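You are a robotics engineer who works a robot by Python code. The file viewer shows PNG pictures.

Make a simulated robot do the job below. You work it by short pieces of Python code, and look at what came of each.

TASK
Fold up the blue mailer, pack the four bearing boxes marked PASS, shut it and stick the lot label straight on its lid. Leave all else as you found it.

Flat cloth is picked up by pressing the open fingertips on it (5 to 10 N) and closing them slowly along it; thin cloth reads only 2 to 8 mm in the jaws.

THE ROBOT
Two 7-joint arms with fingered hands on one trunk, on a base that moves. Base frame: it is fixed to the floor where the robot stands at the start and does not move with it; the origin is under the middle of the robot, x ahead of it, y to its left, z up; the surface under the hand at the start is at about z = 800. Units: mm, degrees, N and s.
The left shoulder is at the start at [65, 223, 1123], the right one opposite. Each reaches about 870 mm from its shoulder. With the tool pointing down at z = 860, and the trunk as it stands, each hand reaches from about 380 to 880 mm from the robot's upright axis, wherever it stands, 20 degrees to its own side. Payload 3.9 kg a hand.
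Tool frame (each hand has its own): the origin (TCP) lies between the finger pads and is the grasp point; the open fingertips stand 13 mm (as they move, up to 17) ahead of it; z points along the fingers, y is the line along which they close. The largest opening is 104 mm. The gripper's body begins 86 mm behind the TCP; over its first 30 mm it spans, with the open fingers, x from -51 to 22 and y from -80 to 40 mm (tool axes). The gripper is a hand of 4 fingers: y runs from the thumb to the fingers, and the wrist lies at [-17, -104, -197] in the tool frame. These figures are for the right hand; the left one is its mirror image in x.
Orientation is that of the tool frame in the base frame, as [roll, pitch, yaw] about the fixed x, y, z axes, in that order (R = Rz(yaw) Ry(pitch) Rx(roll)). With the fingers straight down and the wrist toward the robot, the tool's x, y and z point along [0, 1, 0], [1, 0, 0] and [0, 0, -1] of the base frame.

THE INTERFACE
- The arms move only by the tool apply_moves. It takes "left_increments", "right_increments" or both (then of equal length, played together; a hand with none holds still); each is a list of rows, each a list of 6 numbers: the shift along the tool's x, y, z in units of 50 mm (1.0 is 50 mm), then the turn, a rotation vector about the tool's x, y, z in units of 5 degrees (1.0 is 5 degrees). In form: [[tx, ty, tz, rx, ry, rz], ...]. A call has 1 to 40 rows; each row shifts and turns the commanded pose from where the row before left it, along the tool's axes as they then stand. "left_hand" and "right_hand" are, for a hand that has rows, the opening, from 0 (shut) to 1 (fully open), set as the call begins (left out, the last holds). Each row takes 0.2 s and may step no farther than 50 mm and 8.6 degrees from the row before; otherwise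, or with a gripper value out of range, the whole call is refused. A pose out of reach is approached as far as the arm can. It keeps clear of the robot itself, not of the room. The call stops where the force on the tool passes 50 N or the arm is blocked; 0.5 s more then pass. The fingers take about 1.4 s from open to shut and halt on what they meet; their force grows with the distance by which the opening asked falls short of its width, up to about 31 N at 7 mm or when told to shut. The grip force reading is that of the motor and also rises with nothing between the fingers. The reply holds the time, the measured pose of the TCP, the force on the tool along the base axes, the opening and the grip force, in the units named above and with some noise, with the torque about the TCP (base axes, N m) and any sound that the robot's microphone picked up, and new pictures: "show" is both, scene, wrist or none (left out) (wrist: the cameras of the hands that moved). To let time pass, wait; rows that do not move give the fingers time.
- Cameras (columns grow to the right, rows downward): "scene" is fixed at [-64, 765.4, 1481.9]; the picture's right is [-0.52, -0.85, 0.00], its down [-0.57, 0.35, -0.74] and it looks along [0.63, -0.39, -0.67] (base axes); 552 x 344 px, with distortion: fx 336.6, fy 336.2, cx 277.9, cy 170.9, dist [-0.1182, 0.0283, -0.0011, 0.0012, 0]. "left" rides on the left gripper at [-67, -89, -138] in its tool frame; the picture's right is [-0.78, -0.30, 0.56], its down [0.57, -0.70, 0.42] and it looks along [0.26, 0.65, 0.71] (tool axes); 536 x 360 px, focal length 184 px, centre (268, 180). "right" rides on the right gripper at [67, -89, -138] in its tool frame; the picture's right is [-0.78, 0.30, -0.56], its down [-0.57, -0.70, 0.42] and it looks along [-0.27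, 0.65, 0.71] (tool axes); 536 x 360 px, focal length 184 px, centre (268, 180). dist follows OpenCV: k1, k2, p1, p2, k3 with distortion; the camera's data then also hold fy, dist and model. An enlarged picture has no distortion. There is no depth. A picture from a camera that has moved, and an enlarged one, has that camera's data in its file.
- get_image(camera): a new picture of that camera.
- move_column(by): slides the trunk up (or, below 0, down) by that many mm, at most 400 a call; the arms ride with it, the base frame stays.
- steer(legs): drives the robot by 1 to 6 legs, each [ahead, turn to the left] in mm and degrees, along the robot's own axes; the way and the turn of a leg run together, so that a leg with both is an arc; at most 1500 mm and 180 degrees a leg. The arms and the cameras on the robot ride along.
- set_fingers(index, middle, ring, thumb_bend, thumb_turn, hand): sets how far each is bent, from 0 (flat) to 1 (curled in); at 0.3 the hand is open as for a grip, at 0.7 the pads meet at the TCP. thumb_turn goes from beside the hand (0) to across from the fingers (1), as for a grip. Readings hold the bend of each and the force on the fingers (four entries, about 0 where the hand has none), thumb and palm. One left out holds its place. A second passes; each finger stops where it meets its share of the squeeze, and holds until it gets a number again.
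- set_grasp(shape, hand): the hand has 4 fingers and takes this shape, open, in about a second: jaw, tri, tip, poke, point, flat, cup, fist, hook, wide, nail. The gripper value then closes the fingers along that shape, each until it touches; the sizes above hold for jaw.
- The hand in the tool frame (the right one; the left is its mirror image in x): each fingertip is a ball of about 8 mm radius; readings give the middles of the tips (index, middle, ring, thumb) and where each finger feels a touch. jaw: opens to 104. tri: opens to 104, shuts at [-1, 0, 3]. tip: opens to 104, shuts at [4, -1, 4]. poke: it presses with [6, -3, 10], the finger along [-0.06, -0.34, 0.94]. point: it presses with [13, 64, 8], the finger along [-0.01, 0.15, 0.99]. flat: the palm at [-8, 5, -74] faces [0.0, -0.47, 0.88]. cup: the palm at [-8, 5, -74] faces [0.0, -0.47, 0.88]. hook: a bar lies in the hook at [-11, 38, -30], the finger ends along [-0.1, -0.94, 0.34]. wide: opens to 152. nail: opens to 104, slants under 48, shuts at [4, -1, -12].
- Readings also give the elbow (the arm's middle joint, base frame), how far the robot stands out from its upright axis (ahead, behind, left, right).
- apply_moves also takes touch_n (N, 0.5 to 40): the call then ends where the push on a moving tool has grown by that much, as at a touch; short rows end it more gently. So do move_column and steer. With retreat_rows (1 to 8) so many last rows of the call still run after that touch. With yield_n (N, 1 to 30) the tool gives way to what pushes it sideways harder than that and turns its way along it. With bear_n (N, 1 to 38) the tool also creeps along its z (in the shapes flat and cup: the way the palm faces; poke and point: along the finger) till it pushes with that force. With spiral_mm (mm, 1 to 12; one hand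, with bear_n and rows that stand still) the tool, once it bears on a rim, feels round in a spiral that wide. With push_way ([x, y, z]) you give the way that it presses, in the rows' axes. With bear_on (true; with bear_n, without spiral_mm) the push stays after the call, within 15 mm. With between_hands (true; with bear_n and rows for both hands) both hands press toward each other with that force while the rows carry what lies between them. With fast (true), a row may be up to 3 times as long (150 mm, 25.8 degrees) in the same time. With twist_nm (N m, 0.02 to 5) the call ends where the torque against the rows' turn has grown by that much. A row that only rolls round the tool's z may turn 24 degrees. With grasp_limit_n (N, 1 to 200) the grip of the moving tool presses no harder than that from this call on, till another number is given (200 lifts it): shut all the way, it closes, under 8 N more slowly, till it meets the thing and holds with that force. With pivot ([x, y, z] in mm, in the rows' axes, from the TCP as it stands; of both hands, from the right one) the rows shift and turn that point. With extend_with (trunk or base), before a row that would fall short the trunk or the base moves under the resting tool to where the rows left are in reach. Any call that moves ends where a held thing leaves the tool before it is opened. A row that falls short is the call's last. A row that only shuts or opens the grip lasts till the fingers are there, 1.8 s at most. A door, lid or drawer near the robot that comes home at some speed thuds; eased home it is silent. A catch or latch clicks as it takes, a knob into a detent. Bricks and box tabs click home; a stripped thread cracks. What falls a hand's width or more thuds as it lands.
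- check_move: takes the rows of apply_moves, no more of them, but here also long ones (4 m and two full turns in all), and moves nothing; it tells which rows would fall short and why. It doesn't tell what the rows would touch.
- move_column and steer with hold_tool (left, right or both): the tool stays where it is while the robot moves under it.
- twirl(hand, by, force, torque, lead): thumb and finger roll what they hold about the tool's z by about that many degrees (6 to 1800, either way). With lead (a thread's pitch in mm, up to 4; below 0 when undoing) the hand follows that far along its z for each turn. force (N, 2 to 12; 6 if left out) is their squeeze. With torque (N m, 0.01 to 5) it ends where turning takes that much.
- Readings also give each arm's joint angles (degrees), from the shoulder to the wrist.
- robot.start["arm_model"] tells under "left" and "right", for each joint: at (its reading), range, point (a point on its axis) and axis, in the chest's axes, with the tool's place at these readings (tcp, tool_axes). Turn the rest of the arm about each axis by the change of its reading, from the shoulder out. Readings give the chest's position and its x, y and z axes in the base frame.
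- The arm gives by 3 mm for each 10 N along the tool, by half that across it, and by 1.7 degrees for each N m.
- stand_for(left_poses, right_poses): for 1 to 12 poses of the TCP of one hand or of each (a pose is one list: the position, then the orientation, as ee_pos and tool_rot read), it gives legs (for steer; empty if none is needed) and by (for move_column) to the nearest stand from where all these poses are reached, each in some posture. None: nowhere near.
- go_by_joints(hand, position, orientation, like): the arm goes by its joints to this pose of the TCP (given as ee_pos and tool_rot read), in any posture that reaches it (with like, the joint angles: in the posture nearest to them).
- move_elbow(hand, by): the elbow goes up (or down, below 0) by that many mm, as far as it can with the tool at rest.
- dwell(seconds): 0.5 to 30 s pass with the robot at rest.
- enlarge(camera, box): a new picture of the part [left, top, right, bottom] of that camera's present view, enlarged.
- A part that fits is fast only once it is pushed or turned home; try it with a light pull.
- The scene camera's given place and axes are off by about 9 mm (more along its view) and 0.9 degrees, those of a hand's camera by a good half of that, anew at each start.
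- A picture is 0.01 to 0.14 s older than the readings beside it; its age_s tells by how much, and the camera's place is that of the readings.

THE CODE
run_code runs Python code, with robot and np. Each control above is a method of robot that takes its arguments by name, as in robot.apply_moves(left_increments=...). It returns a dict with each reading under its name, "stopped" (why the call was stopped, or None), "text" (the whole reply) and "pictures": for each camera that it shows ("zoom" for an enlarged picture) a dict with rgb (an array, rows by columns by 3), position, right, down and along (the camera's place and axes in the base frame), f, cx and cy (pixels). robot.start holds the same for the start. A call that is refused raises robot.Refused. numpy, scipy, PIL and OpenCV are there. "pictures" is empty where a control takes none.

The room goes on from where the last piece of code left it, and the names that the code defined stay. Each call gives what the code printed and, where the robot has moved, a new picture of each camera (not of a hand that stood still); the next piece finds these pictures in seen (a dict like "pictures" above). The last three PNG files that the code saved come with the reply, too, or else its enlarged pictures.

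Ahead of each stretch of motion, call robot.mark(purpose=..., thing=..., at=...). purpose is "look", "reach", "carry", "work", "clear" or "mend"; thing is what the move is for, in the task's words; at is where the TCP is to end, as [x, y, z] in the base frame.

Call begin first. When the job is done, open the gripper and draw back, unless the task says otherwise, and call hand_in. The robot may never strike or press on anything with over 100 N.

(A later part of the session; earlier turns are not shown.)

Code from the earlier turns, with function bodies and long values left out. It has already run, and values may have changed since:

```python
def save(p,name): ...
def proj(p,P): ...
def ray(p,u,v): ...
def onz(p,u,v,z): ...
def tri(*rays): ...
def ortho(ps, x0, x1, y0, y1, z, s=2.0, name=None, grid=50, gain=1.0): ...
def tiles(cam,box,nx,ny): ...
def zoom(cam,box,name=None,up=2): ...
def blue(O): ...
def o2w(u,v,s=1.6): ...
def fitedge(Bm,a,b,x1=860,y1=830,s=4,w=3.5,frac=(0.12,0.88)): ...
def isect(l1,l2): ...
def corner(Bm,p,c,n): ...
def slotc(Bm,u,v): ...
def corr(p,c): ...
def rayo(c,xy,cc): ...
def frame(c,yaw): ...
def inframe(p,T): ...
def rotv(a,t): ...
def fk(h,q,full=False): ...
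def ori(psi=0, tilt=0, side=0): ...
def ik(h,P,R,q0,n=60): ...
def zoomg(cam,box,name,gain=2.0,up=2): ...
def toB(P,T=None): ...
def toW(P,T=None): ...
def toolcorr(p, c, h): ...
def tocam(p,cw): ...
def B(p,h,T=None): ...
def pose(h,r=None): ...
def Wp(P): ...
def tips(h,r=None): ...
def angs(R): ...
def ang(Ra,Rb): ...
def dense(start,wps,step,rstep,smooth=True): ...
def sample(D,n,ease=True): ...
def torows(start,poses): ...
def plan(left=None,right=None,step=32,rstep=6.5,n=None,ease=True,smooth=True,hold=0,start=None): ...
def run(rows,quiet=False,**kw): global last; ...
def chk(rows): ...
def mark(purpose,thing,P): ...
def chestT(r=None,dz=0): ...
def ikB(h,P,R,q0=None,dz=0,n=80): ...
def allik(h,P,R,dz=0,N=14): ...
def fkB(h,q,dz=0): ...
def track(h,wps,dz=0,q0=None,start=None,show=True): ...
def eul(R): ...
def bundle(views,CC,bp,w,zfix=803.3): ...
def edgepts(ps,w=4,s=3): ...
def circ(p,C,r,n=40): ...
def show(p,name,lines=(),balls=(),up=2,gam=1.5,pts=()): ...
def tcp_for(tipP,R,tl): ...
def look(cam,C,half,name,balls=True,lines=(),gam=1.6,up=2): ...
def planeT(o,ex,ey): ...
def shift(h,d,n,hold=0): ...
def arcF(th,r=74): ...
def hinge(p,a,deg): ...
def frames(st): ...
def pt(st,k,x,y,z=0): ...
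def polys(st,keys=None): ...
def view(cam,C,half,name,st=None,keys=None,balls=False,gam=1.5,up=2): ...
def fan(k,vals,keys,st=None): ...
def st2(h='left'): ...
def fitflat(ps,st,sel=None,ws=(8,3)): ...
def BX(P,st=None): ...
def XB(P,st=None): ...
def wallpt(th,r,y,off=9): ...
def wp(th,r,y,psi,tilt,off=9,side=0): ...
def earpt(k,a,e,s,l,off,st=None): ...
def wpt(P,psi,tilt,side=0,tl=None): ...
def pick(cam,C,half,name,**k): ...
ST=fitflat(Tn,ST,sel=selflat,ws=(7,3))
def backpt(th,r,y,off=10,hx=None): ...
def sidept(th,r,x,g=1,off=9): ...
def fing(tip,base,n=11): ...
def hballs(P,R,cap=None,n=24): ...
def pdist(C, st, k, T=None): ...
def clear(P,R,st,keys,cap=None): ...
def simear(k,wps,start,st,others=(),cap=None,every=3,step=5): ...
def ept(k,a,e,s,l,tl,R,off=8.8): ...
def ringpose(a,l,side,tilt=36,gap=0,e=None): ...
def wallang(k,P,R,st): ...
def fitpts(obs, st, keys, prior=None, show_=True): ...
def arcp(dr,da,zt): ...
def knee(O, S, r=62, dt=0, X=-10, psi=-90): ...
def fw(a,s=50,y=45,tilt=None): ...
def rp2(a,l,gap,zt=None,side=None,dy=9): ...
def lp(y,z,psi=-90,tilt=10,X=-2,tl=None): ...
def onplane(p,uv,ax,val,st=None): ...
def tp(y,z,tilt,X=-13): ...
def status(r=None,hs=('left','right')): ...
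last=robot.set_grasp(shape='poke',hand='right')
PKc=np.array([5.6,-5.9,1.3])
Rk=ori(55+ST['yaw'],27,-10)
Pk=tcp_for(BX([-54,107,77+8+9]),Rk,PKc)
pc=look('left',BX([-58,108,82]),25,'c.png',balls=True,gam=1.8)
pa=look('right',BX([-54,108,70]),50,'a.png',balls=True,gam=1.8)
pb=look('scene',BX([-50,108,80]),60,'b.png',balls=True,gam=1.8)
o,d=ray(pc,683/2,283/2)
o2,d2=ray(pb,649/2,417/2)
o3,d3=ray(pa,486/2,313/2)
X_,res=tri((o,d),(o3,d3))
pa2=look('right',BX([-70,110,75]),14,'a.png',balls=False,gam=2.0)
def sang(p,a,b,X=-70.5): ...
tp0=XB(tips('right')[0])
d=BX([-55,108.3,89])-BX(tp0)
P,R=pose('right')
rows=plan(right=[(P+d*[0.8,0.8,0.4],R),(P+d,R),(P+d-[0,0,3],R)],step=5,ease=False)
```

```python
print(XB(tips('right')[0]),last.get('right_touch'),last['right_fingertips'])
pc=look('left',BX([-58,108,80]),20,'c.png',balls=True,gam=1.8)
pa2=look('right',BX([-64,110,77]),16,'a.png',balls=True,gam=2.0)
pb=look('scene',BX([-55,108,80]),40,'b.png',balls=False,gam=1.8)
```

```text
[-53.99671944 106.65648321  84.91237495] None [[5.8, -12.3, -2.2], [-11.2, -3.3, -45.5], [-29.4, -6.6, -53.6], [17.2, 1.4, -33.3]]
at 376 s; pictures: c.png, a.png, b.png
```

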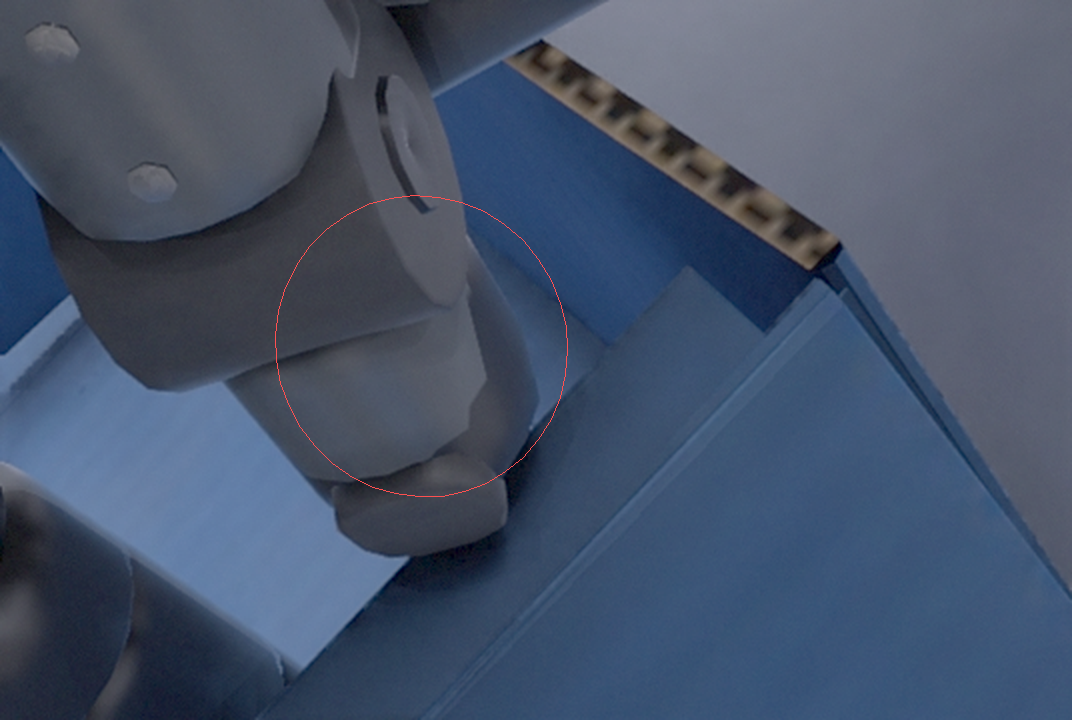

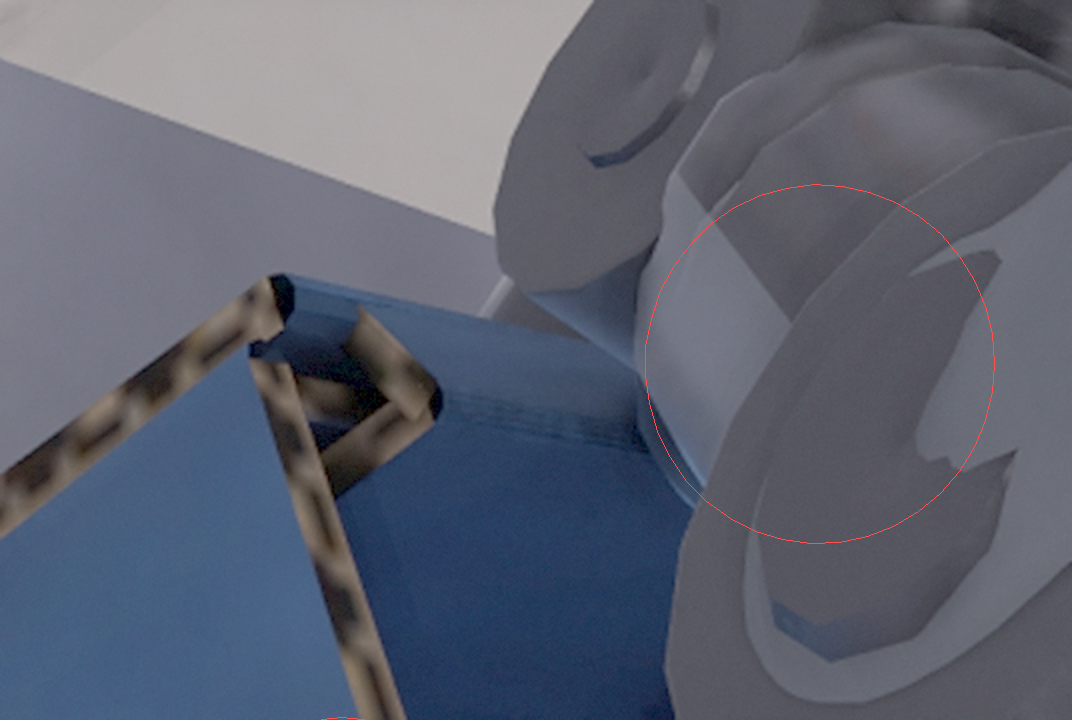

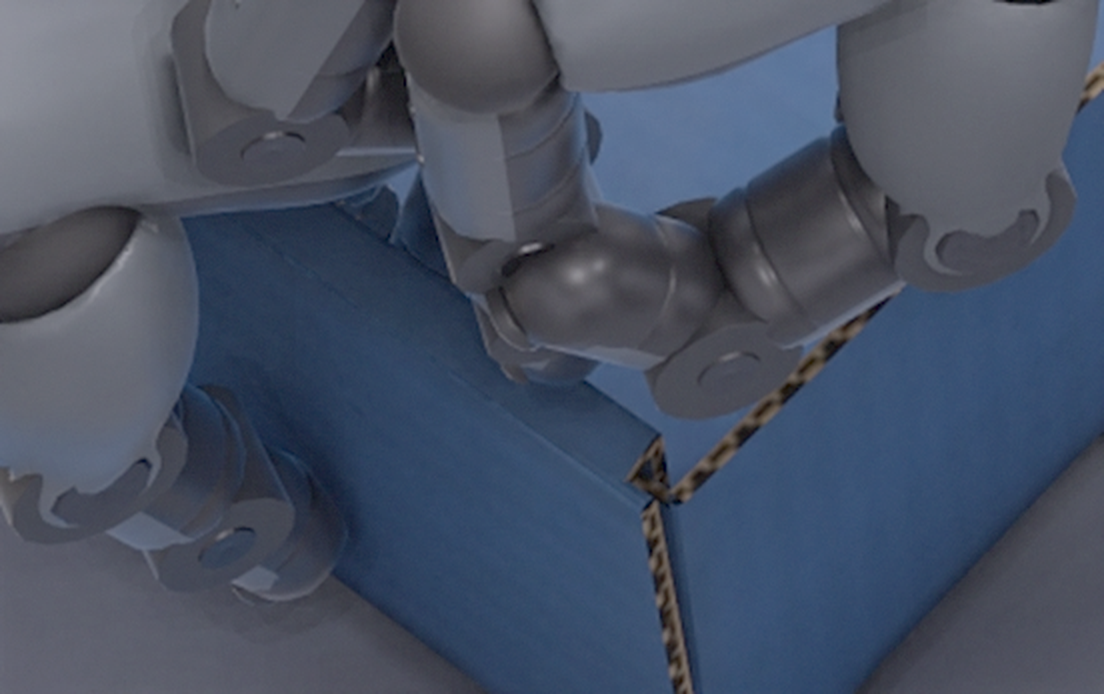

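```python
R=pose('right')[1]
def rw(h,ds):
    R=pose(h)[1]; return {h+'_increments':[[float(v) for v in np.r_[R.T@np.asarray(d,float)/50,0,0,0]] for d in ds]}
rows=rw('right',[(0,2,-1)]+[(0,0,-2.5)]*7)
run(rows,touch_n=22)
print(XB(tips('right')[0]),last.get('right_touch'),last['right_fingertips']); status(hs=('left',))
pc=look('left',BX([-58,108,80]),20,'c.png',balls=False,gam=1.8)
pa2=look('right',BX([-64,110,77]),16,'a.png',balls=False,gam=2.0)
```

```text
t 378.9 stopped: stopped in row 8 (right hand): the force on the tool changed by as much as was asked; the commanded pose now lies on the row's line, as far along as the tool got ["stopped in row 8 (right hand): the force on the tool changed by as much as was asked; the commanded pose now lies on the row's line, as far along as the tool got"]
  right [-69.8 175.8  85.1] [ 59.9  27.4 -10.2] F [-0.2 -0.6  0.5] gap 0.0 ff [0.4, 0.0, 0.0, 0.1, 0.0, 0.0] q [20, 14, -57, 105, 8, -40, 6]
    tips [[-74.3, 177.7, 80.8], [-78.2, 153.1, 125.3], [-66.9, 138.8, 134.1], [-97.7, 176.2, 112.7]]
[-47.67465478 117.30888146  80.76292117] [[4.4, -8.5, 5.4], None, None, None] [[5.6, -2.1, 2.7], [-11.2, -3.3, -45.5], [-29.4, -6.6, -53.6], [19.1, 2.4, -34.3]]
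t 378.9 stopped: stopped in row 8 (right hand): the force on the tool changed by as much as was asked; the commanded pose now lies on the row's line, as far along as the tool got ["stopped in row 8 (right hand): the force on the tool changed by as much as was asked; the commanded pose now lies on the row's line, as far along as the tool got"]
  left [-33.4 181.4  18.7] [-96.4   0.2   0. ] F [-1.  -1.6  3. ] gap 10.1 ff [17.0, 8.6, 1.5, 0.0, 25.3, 0.0] q [36, 55, -46, 95, 97, -68, -66]
    tips [[-43.3, 166.2, 16.6], [-24.0, 167.0, 16.4], [-5.1, 167.7, 19.5], [-32.8, 185.5, 16.8]]
at 379 s; pictures: scene, right, c.png, a.png
```

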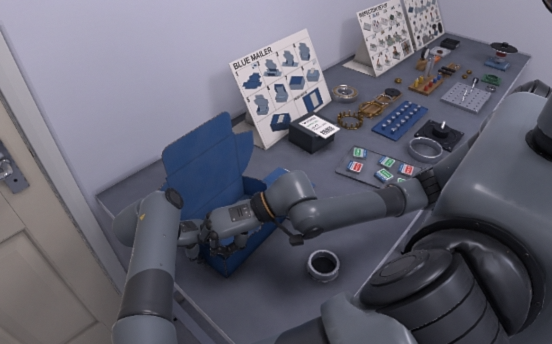

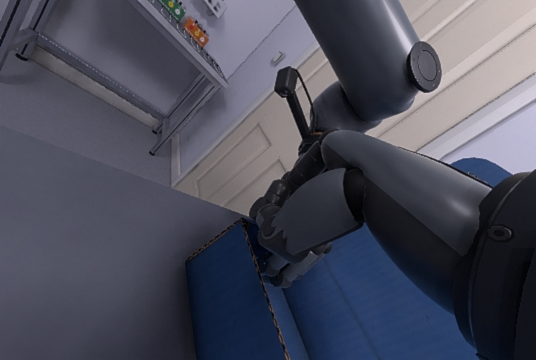

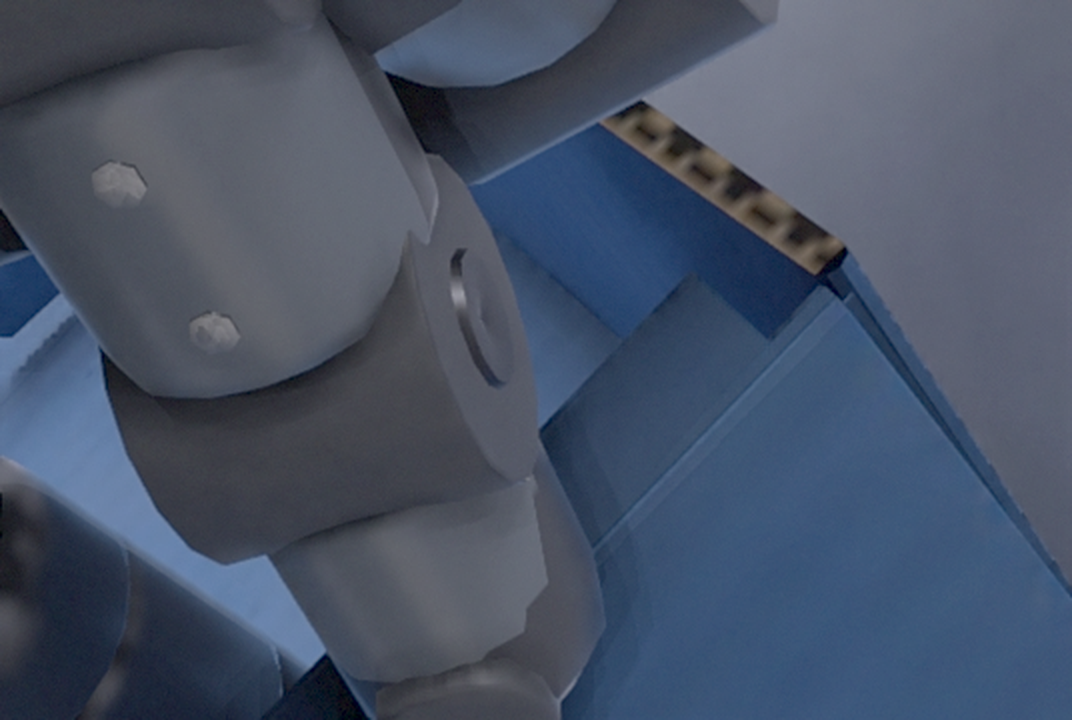

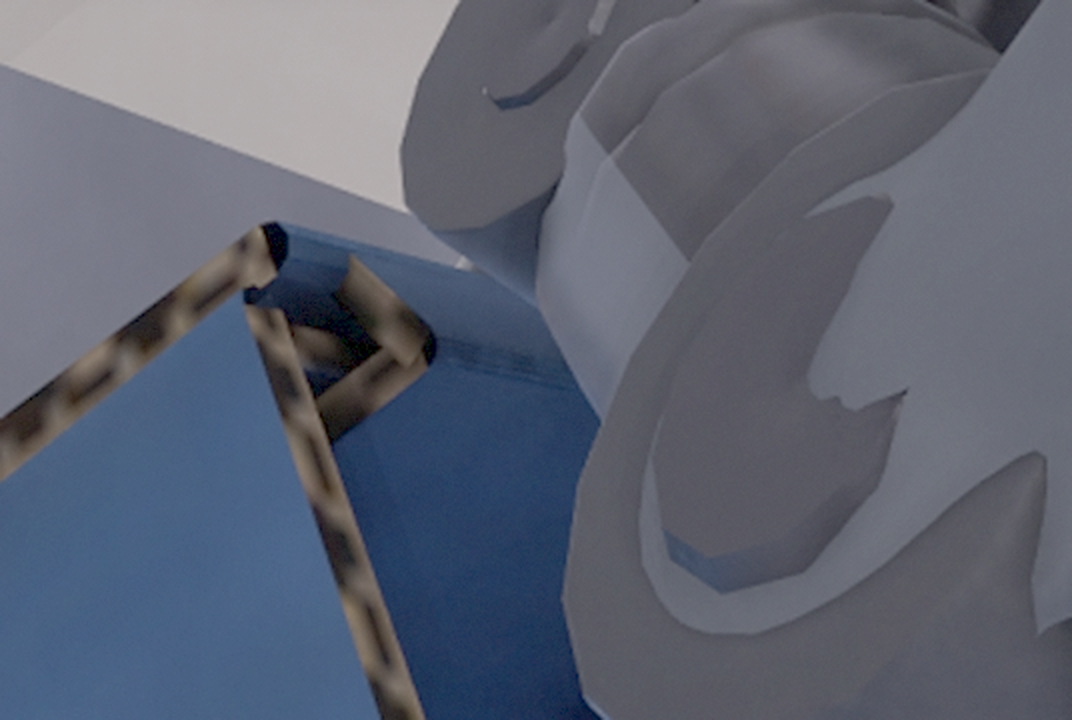

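```python
print(last['right_bend'])
rows=rw('right',[(-2.5,-4,1.8),(-2.5,-4.5,1.0),(0,0,-2),(0,0,-3),(0,0,0),(0,0,0)])
run(rows)
print(XB(tips('right')[0]),last.get('right_touch'),last['right_fingertips'],last['right_bend']); status(hs=('left',))
P,R=pose('right')
if last.get('right_touch') and last['right_touch'][0]: print('touch',XB(P+R@np.array(last['right_touch'][0])))
pc=look('left',BX([-58,110,80]),20,'c.png',balls=False,gam=1.8)
pa2=look('right',BX([-64,112,77]),16,'a.png',balls=False,gam=2.0)
```

```text
[0.72, 0.93, 0.95, 1.0, 0.85]
t 380.6 stopped: None []
  right [-74.  167.2  85.8] [ 59.4  27.3 -10.2] F [1.1 1.8 4.8] gap 0.0 ff [4.4, 0.0, 0.0, 0.0, 0.1, 0.1] q [19, 15, -56, 107, 8, -40, 6]
    tips [[-77.6, 172.8, 81.2], [-82.6, 144.6, 126.1], [-71.5, 130.3, 134.9], [-96.1, 156.0, 118.5]]
[-51.32793678 112.64447248  81.2446181 ] [[6.6, -3.2, 7.0], None, None, None] [[6.6, 1.1, 4.4], [-11.2, -3.3, -45.5], [-29.4, -6.6, -53.6], [7.3, -2.7, -40.3]] [0.71, 0.93, 0.95, 1.0, 1.0]
t 380.6 stopped: None []
  left [-33.3 181.7  18.6] [-96.4   0.1   0. ] F [-2.3 -2.5  5.3] gap 10.1 ff [16.8, 8.8, 1.7, 0.1, 25.4, 0.0] q [36, 55, -46, 95, 97, -68, -66]
    tips [[-43.2, 166.5, 16.5], [-24.0, 167.3, 16.3], [-5.1, 168.0, 19.4], [-32.7, 185.8, 16.7]]
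touch [-52.22495283 110.0599296   77.02970406]
at 381 s; pictures: scene, right, c.png, a.png
```

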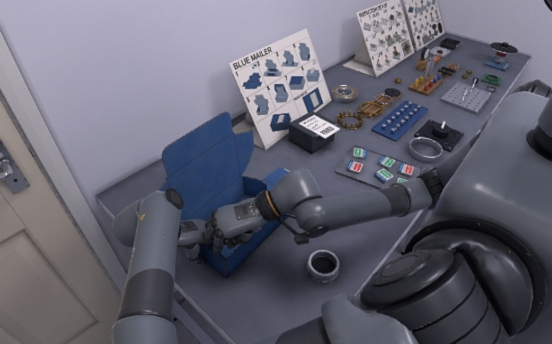

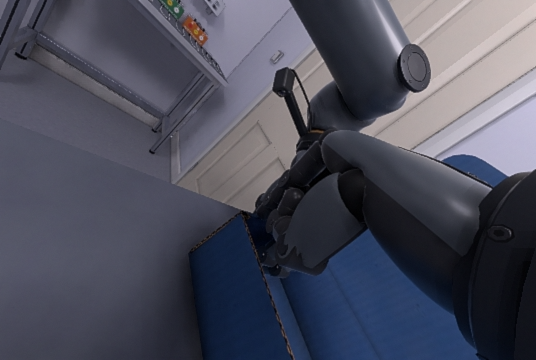

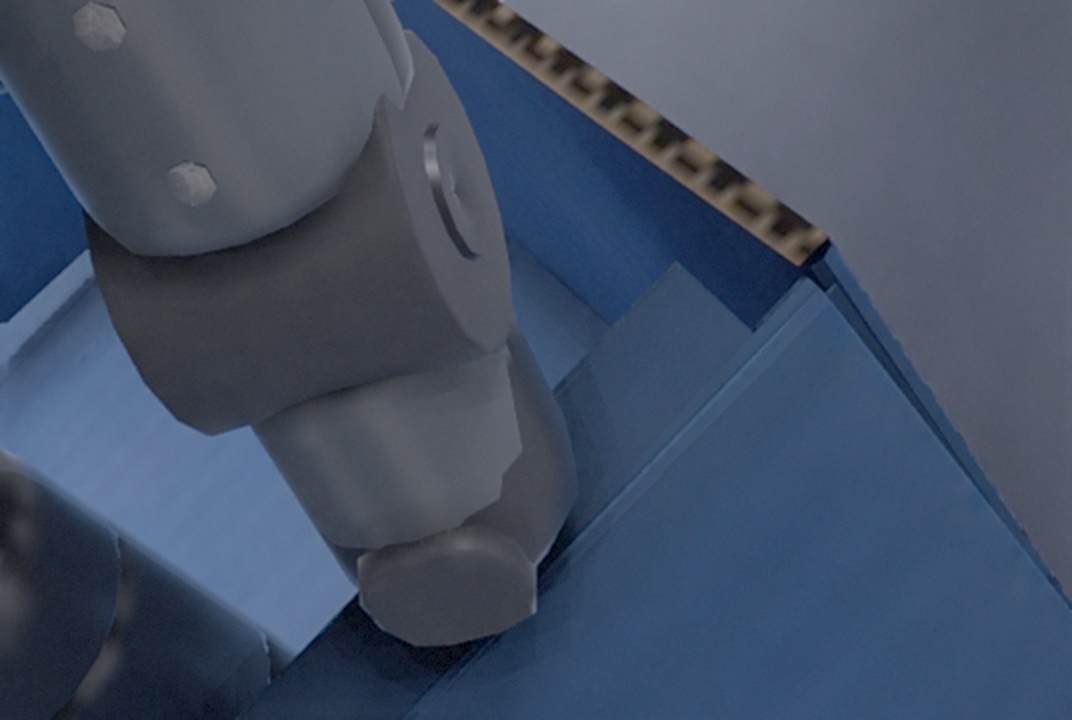

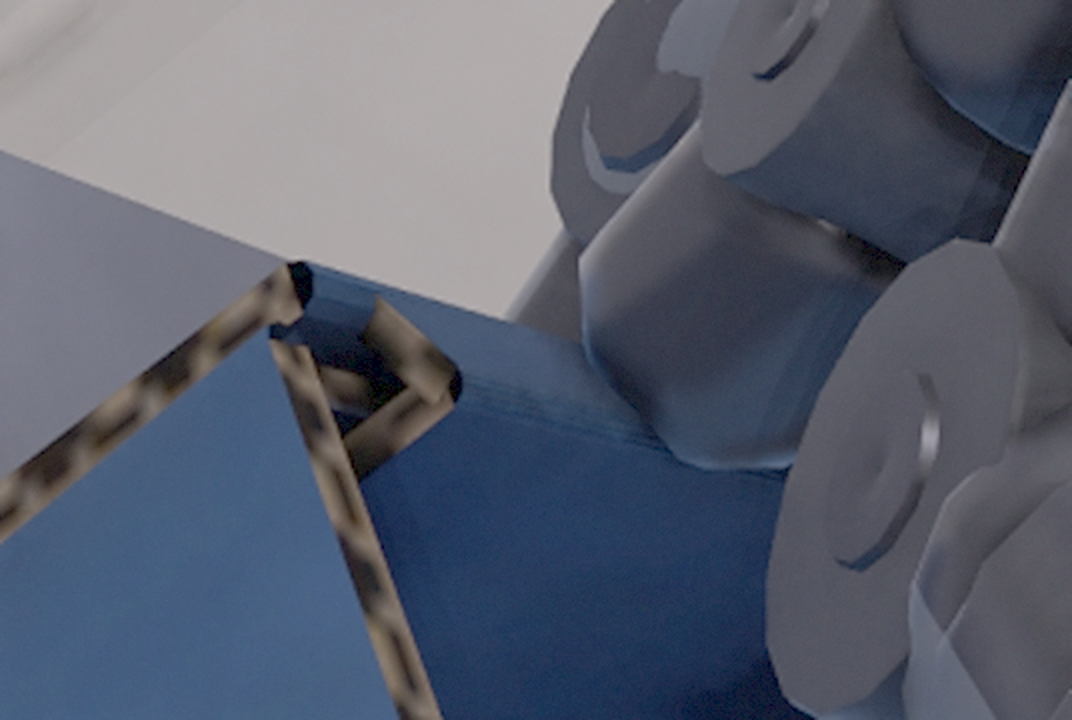

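```python
def tch(h,i):
    P,R=pose(h); t=last.get(h+'_touch')
    return np.round(XB(P+R@np.array(t[i])),1) if t and t[i] else None
rows=rw('right',[(-1.0,-2.2,-2.5)]*2+[(-0.6,-1.2,-3)]*2+[(0,0,0)]*2)
run(rows)
print(XB(tips('right')[0]),tch('right',0),last['right_fingertips'][0],last['right_bend']); status(hs=('left',))
pc=look('left',BX([-58,110,80]),20,'c.png',balls=False,gam=1.8)
pa2=look('right',BX([-64,112,77]),16,'a.png',balls=False,gam=2.0)
```

```text
t 382.2 stopped: None []
  right [-77.1 162.8  83.8] [ 59.5  28.4 -10.4] F [ 2.6  8.1 18.5] gap 0.0 ff [20.5, 0.0, 0.0, 0.0, 0.0, 0.0] q [18, 16, -56, 108, 8, -38, 6]
    tips [[-79.3, 172.5, 81.3], [-86.1, 139.6, 123.6], [-75.0, 125.2, 132.4], [-99.6, 151.1, 116.1]]
[-53.0556534  112.52969458  81.30318522] [-52.8 111.1  76.5] [7.1, 5.8, 4.5] [0.67, 0.93, 0.95, 1.0, 1.0]
t 382.2 stopped: None []
  left [-33.3 181.6  18.5] [-96.4   0.1   0.1] F [-0.2 -2.8  3.4] gap 10.2 ff [16.9, 8.8, 1.7, 0.0, 24.6, 0.0] q [36, 55, -46, 95, 97, -68, -66]
    tips [[-43.3, 166.3, 14.8], [-24.0, 167.2, 16.2], [-5.1, 167.9, 19.3], [-32.8, 185.7, 16.6]]
at 382 s; pictures: scene, right, c.png, a.png
```

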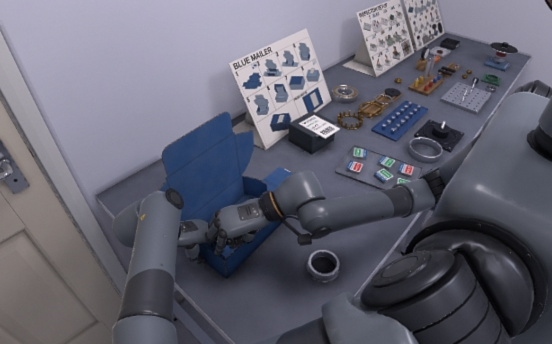

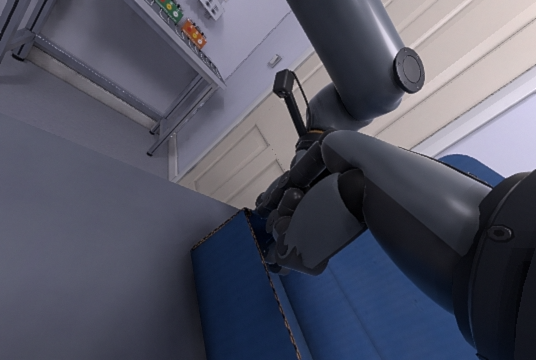

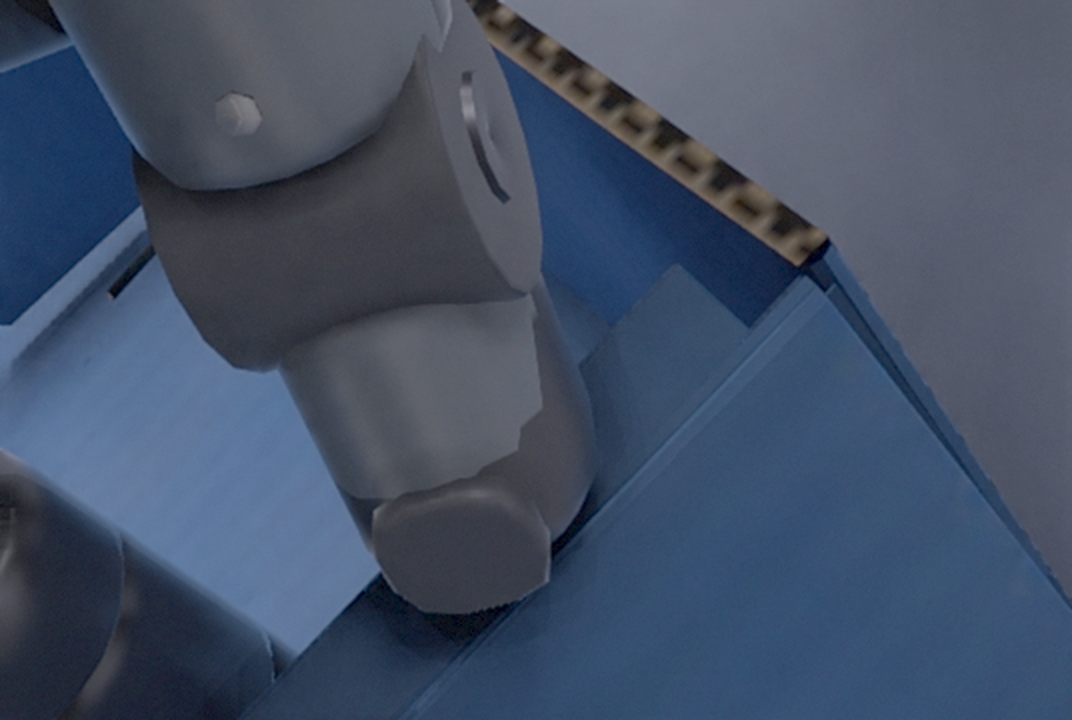

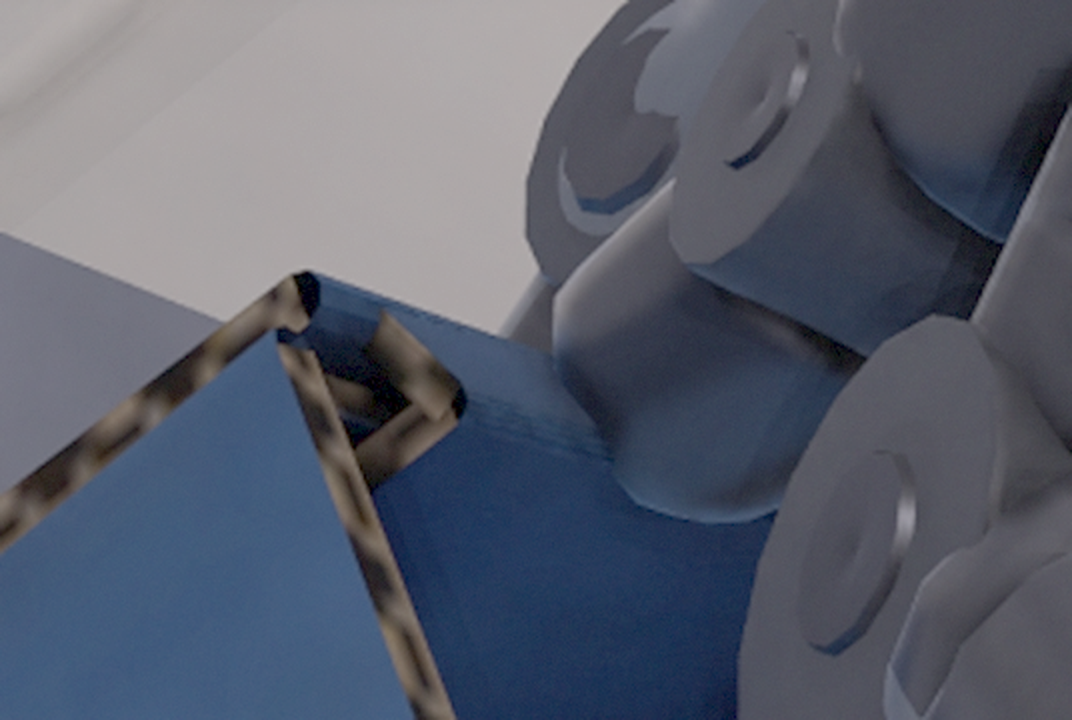

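```python
rows=rw('right',[(-0.4,-0.8,-3)]*3+[(0,0,0)]*1)
run(rows)
print(XB(tips('right')[0]),tch('right',0),last['right_fingertips'][0],last['right_bend']); status(hs=('left',))
pc=look('left',BX([-58,110,80]),20,'b.png',balls=False,gam=1.8)
if 'click' not in last['text']:
    run(rw('left',[(0,0,-0.7)]*3+[(0,0,0)]),left_hand=0.0,grasp_limit_n=10); status(hs=('right',))
    print(XB(tips('right')[0]),tch('right',0))
pc=look('left',BX([-58,110,80]),20,'c.png',balls=False,gam=1.8)
pa2=look('right',BX([-64,112,77]),16,'a.png',balls=False,gam=2.0)
```

```text
t 383.7 stopped: None []
  right [-76.2 164.7  83.7] [ 59.4  29.3 -10.4] F [ 6.  10.5 31.1] gap 0.0 ff [32.4, 0.1, 0.1, 0.1, 0.0, 0.1] q [17, 16, -56, 108, 7, -37, 6]
    tips [[-79.9, 171.8, 80.5], [-85.5, 141.0, 123.1], [-74.4, 126.5, 131.8], [-98.9, 152.5, 115.6]]
[-53.70173831 111.82296783  80.49119853] [-53.2 110.3  75.8] [7.2, 2.7, 3.7] [0.69, 0.93, 0.95, 1.0, 1.0]
t 383.7 stopped: None []
  left [-33.4 181.7  18.4] [-96.4   0.1   0.1] F [ 0.9 -3.6  3.2] gap 10.1 ff [17.1, 9.1, 2.0, 0.0, 24.7, 0.1] q [36, 55, -46, 95, 97, -68, -66]
    tips [[-43.4, 166.4, 14.7], [-24.1, 167.2, 16.1], [-5.2, 167.9, 19.2], [-32.9, 185.7, 16.5]]
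t 385.0 stopped: None ['heard: click, click']
  left [-33.7 180.8  17. ] [-96.5   0.2   0.2] F [ 0.2 -2.   4.5] gap 10.8 ff [5.8, 3.2, 0.9, 0.1, 7.0, 0.0] q [36, 55, -46, 95, 97, -68, -66]
    tips [[-44.0, 163.3, 13.1], [-24.1, 166.1, 14.6], [-5.3, 166.8, 17.3], [-33.1, 184.9, 15.1]]
t 385.0 stopped: None ['heard: click, click']
  right [-77.7 164.7  82.5] [ 59.4  29.2 -10.4] F [ 6.4 10.2 29. ] gap 0.0 ff [30.4, 0.0, 0.0, 0.0, 0.0, 0.1] q [17, 16, -56, 108, 7, -37, 6]
    tips [[-81.4, 170.8, 78.5], [-86.9, 141.0, 122.0], [-75.8, 126.5, 130.6], [-101.0, 151.2, 113.8]]
[-55.25680347 111.01197432  78.46694491] [-55.5 110.2  75.2]
at 386 s; pictures: scene, b.png, c.png, a.png
```

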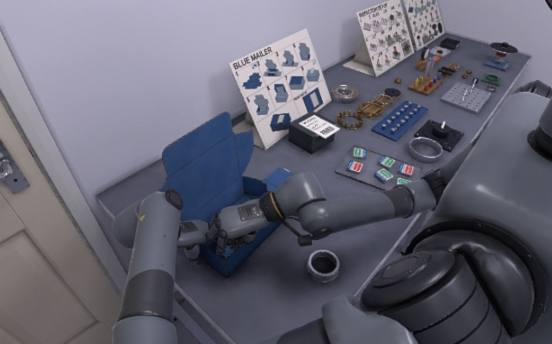

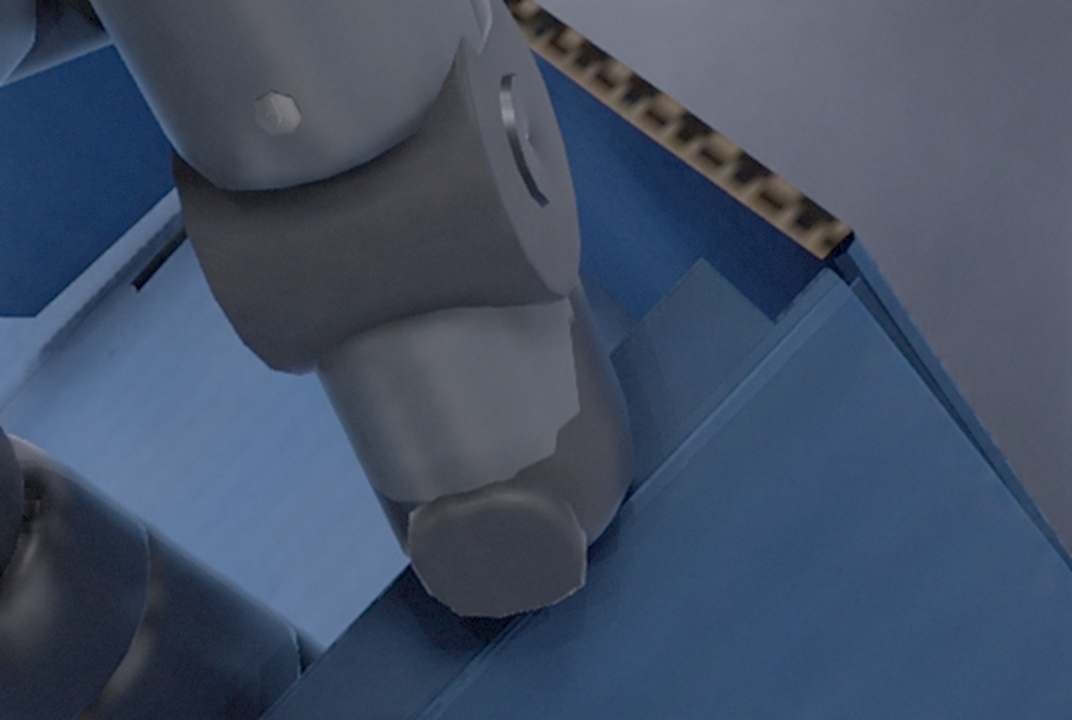

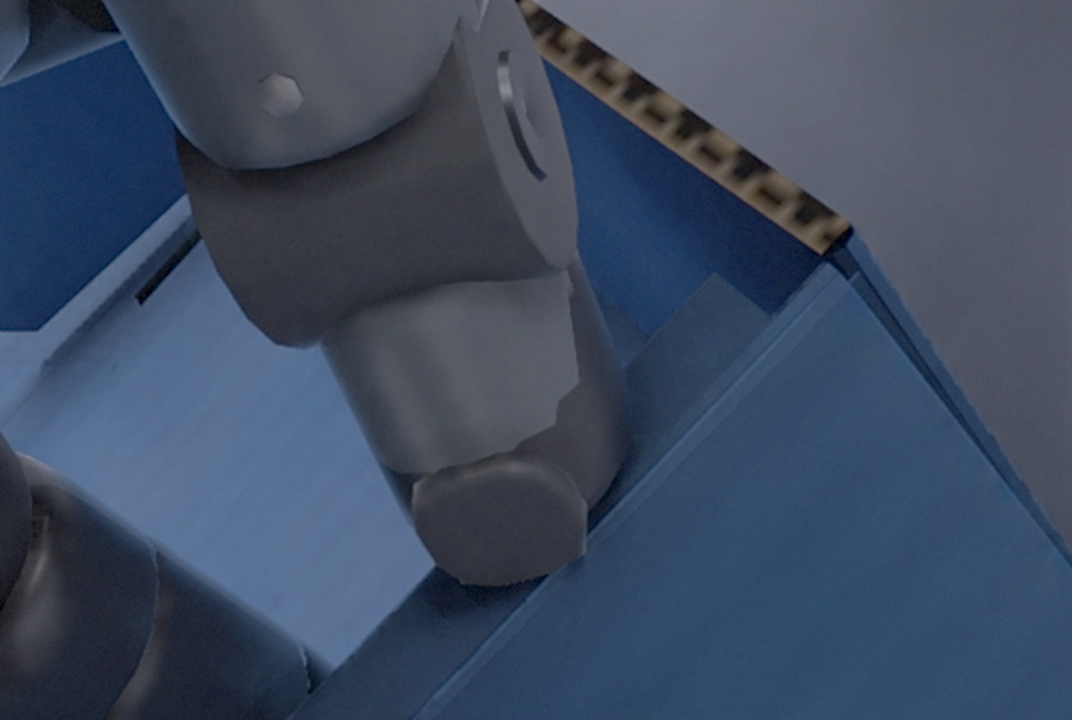

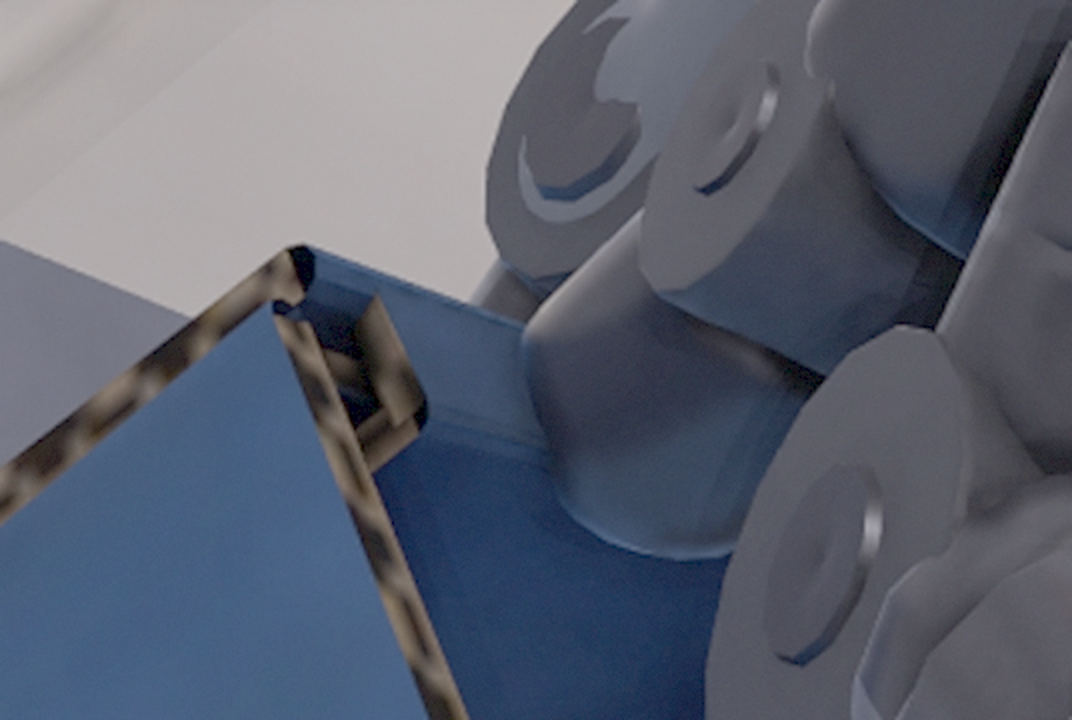

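```python
ST.update(SL=90,IL=90,OL=90)
# box frame follows the left fingers
tl_=tips('left'); mid=(tl_[:2].mean(0)+tl_[3])/2; off=XB(mid)[1]-111.3
ST['x']+=0.8; ST['y']+=off; print(off)
PKn=np.array([6,-6,0.])
def pk(X,Y,Z,psi,tilt,side=0,tl=None):
    R=ori(psi+ST['yaw'],tilt,side); return (tcp_for(BX([X,Y,Z]),R,PKn if tl is None else tl),R)
P,R=pose('right')
Pc=P+np.array([-2,-5,-20.])   # about where the commanded pose lies
w=[(P+np.array([0,0,14.]),R),(P+np.array([-6,-25,36.]),R),pk(-30,-20,118,52,27,-4),pk(22,-140,100,48,27)]
rows=plan(right=w,step=34,start={'right':(Pc,ori(59.4,27,-10.3))})
print(len(rows['right_increments']),robot.check_move(**rows)['text'].split('\n')[0])
mark('reach','blue mailer: right back ear',w[-1][0])
run(rows); status(hs=('left',))
print(XB(tips('right')[0]),last['right_fingertips'])
pc=look('left',BX([-58,110,80]),20,'c.png',balls=False,gam=1.8)
pb=view('scene',BX([0,-20,50]),150,'b.png',gam=1.7,balls=True)
pa=view('right',BX([30,-110,40]),80,'a.png',gam=1.7,balls=True)
```

```text
-0.1591250679881142
11 every row is in reach
t 388.2 stopped: None []
  right [ 26.8 -72.3 102.4] [52.8 26.9 -0.1] F [ 0.   0.7 -1.2] gap 0.0 ff [0.0, 0.1, 0.0, 0.0, 0.0, 0.0] q [24, 53, -41, 112, 62, -28, -9]
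    tips [[22.1, -67.1, 99.9], [21.5, -97.8, 141.5], [31.9, -114.0, 147.2], [7.6, -85.5, 136.4]]
t 388.2 stopped: None []
  left [-33.3 179.9  16.6] [-96.5   0.2   0.1] F [-1.2 -1.5  5. ] gap 12.0 ff [4.7, 3.1, 0.8, 0.0, 7.2, 0.0] q [36, 55, -46, 95, 97, -68, -66]
    tips [[-43.4, 163.8, 13.8], [-24.3, 165.3, 13.5], [-5.0, 165.9, 16.9], [-32.5, 185.7, 14.3]]
[  28.01869215 -134.24469402   99.85588635] [[6.9, 0.0, 2.8], [-11.2, -3.3, -45.5], [-29.4, -6.6, -53.6], [7.3, -4.3, -40.4]]
at 388 s; pictures: scene, right, c.png, b.png, a.png
```

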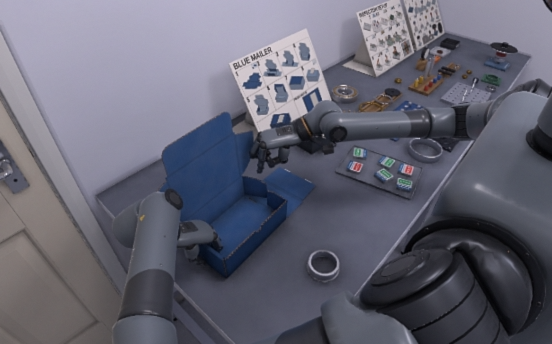

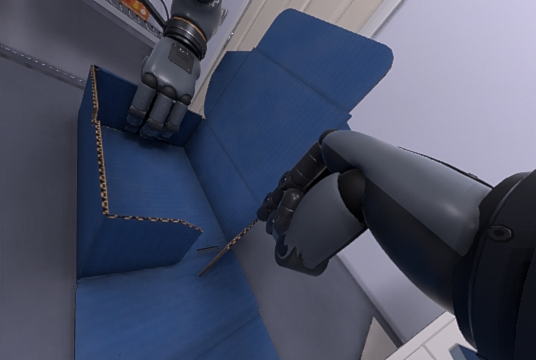

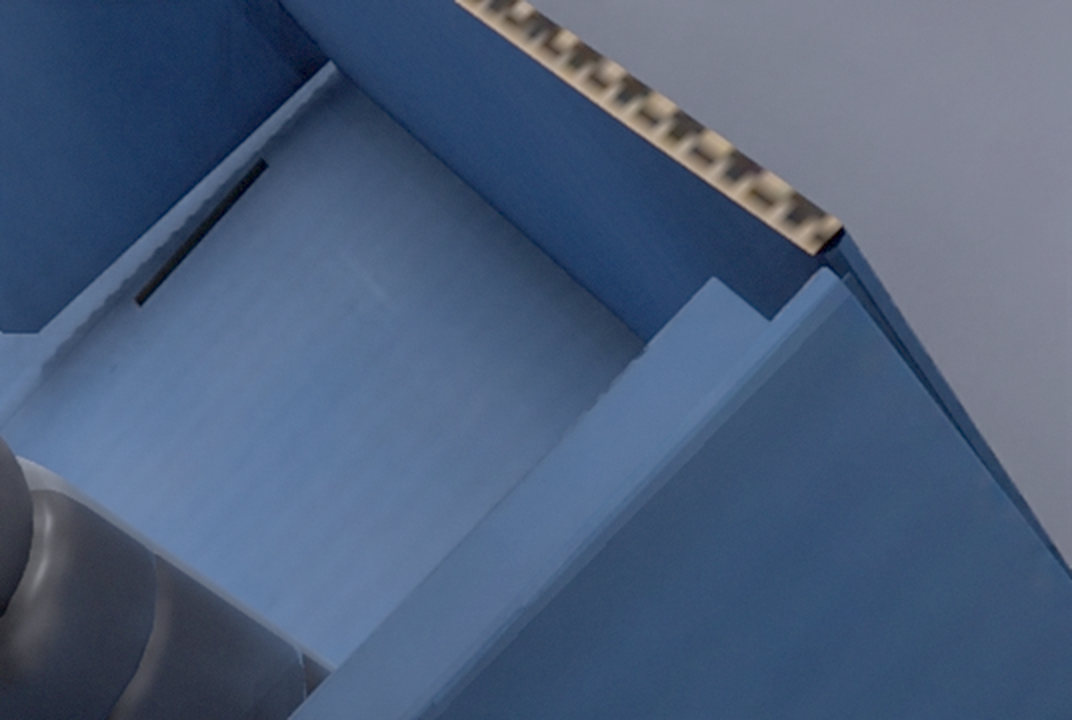

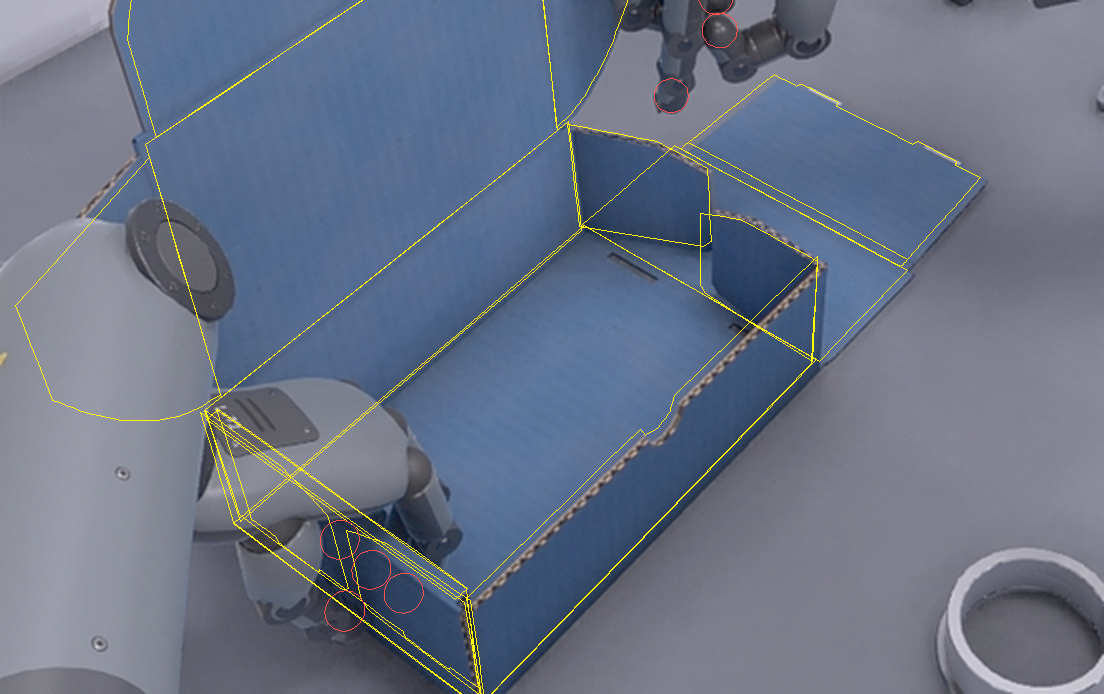

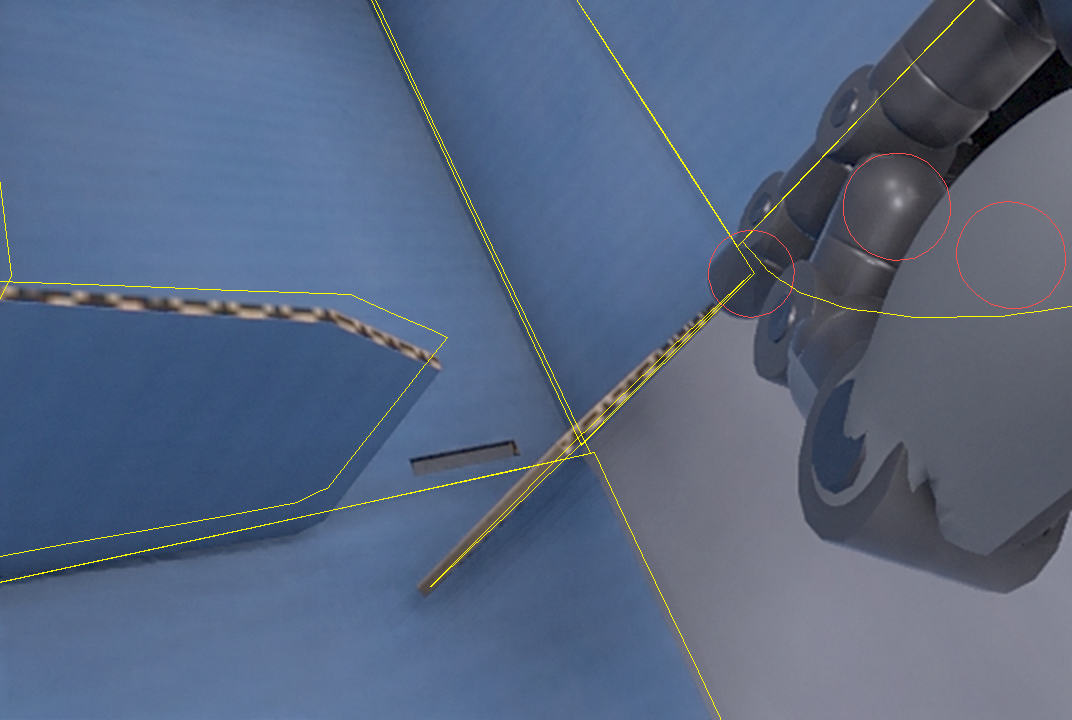

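```python
ST['yaw']=4.1; ST['x']-=0.8; ST['F']=88; ST['eFR']=84; ST['Bk']=87.5
PKn=np.array([6.5,-1,2.5])
def earp(e,l=48,Z=56,off=9.5):
    hx=73.4+Z*np.tan(np.radians(90-ST['Bk'])); e=np.radians(e)
    return (hx-l*np.sin(e)+off*np.cos(e), -112.5-l*np.cos(e)-off*np.sin(e), Z)
w=[pk(33,-150,78,46,26),pk(*earp(62,off=11,Z=58),44,25),pk(*earp(90,Z=57),36,25),pk(*earp(115),26,27),pk(*earp(140),13,33),pk(*earp(160),3,38)]
w2=[pk(*earp(170),0,40),pk(*earp(184),0,40)]
CAPk={'i1':((6.5,-1,2.5),(12,33,-38),8,10.5),'i2':((12,33,-38),(12,28,-76),10.5,10),'m':((-11,-3,-45),(-11,30,-38),8,10.5),'r':((-29,-7,-53),(-32,28,-42),8,10.5),'r2':((-32,28,-42),(-32,31,-83),10.5,10),'t':((7,-4,-40),(12,-35,-38),9,11),'t2':((12,-35,-38),(12,-42,-75),12,15),'b':((-10,-42,-100),(-17,-104,-197),25,40),'cam':((67,-89,-138),(60,-100,-160),20,15)}
for P,R in w+w2: print(np.round(XB(P)),{k:v[:2] for k,v in clear(P,R,ST,['Lid','DR','eFR','F'],cap=CAPk).items()})
rows=plan(right=w,step=16,rstep=5)
print(len(rows['right_increments']),robot.check_move(**rows)['text'].split('\n')[0])
pa=look('right',BX([0,108,20]),70,'a.png',balls=False,gam=2.0)
```

```text
[  38. -155.   81.] {'Lid': (40.7, 'i123'), 'DR': (2.1, 'r23'), 'eFR': (44.5, 'i10'), 'F': (89.5, 't20')}
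[  43. -150.   61.] {'Lid': (31.4, 'i123'), 'DR': (0.4, 'r22'), 'eFR': (42.5, 'i12'), 'F': (85.1, 't26')}
[  32. -127.   60.] {'Lid': (28.6, 'm23'), 'DR': (9.7, 'r23'), 'eFR': (18.6, 't20'), 'F': (55.2, 't211')}
[  31. -107.   59.] {'Lid': (23.0, 'm23'), 'DR': (16.0, 'r23'), 'eFR': (-1.2, 't20'), 'F': (35.9, 't220')}
[ 39. -88.  59.] {'Lid': (20.7, 'm23'), 'DR': (19.8, 'r23'), 'eFR': (16.6, 't211'), 'F': (27.9, 'b2')}
[ 50. -77.  59.] {'Lid': (14.2, 'i123'), 'DR': (18.3, 'r23'), 'eFR': (21.5, 'b0'), 'F': (18.0, 'b5')}
[ 57. -73.  59.] {'Lid': (8.1, 'i123'), 'DR': (14.5, 'r23'), 'eFR': (23.9, 'b4'), 'F': (14.7, 'b6')}
[ 69. -70.  59.] {'Lid': (-3.5, 'i123'), 'DR': (3.0, 'r23'), 'eFR': (26.5, 'b6'), 'F': (15.6, 'cam0')}
13 every row is in reach
at 388 s; pictures: scene, a.png
```

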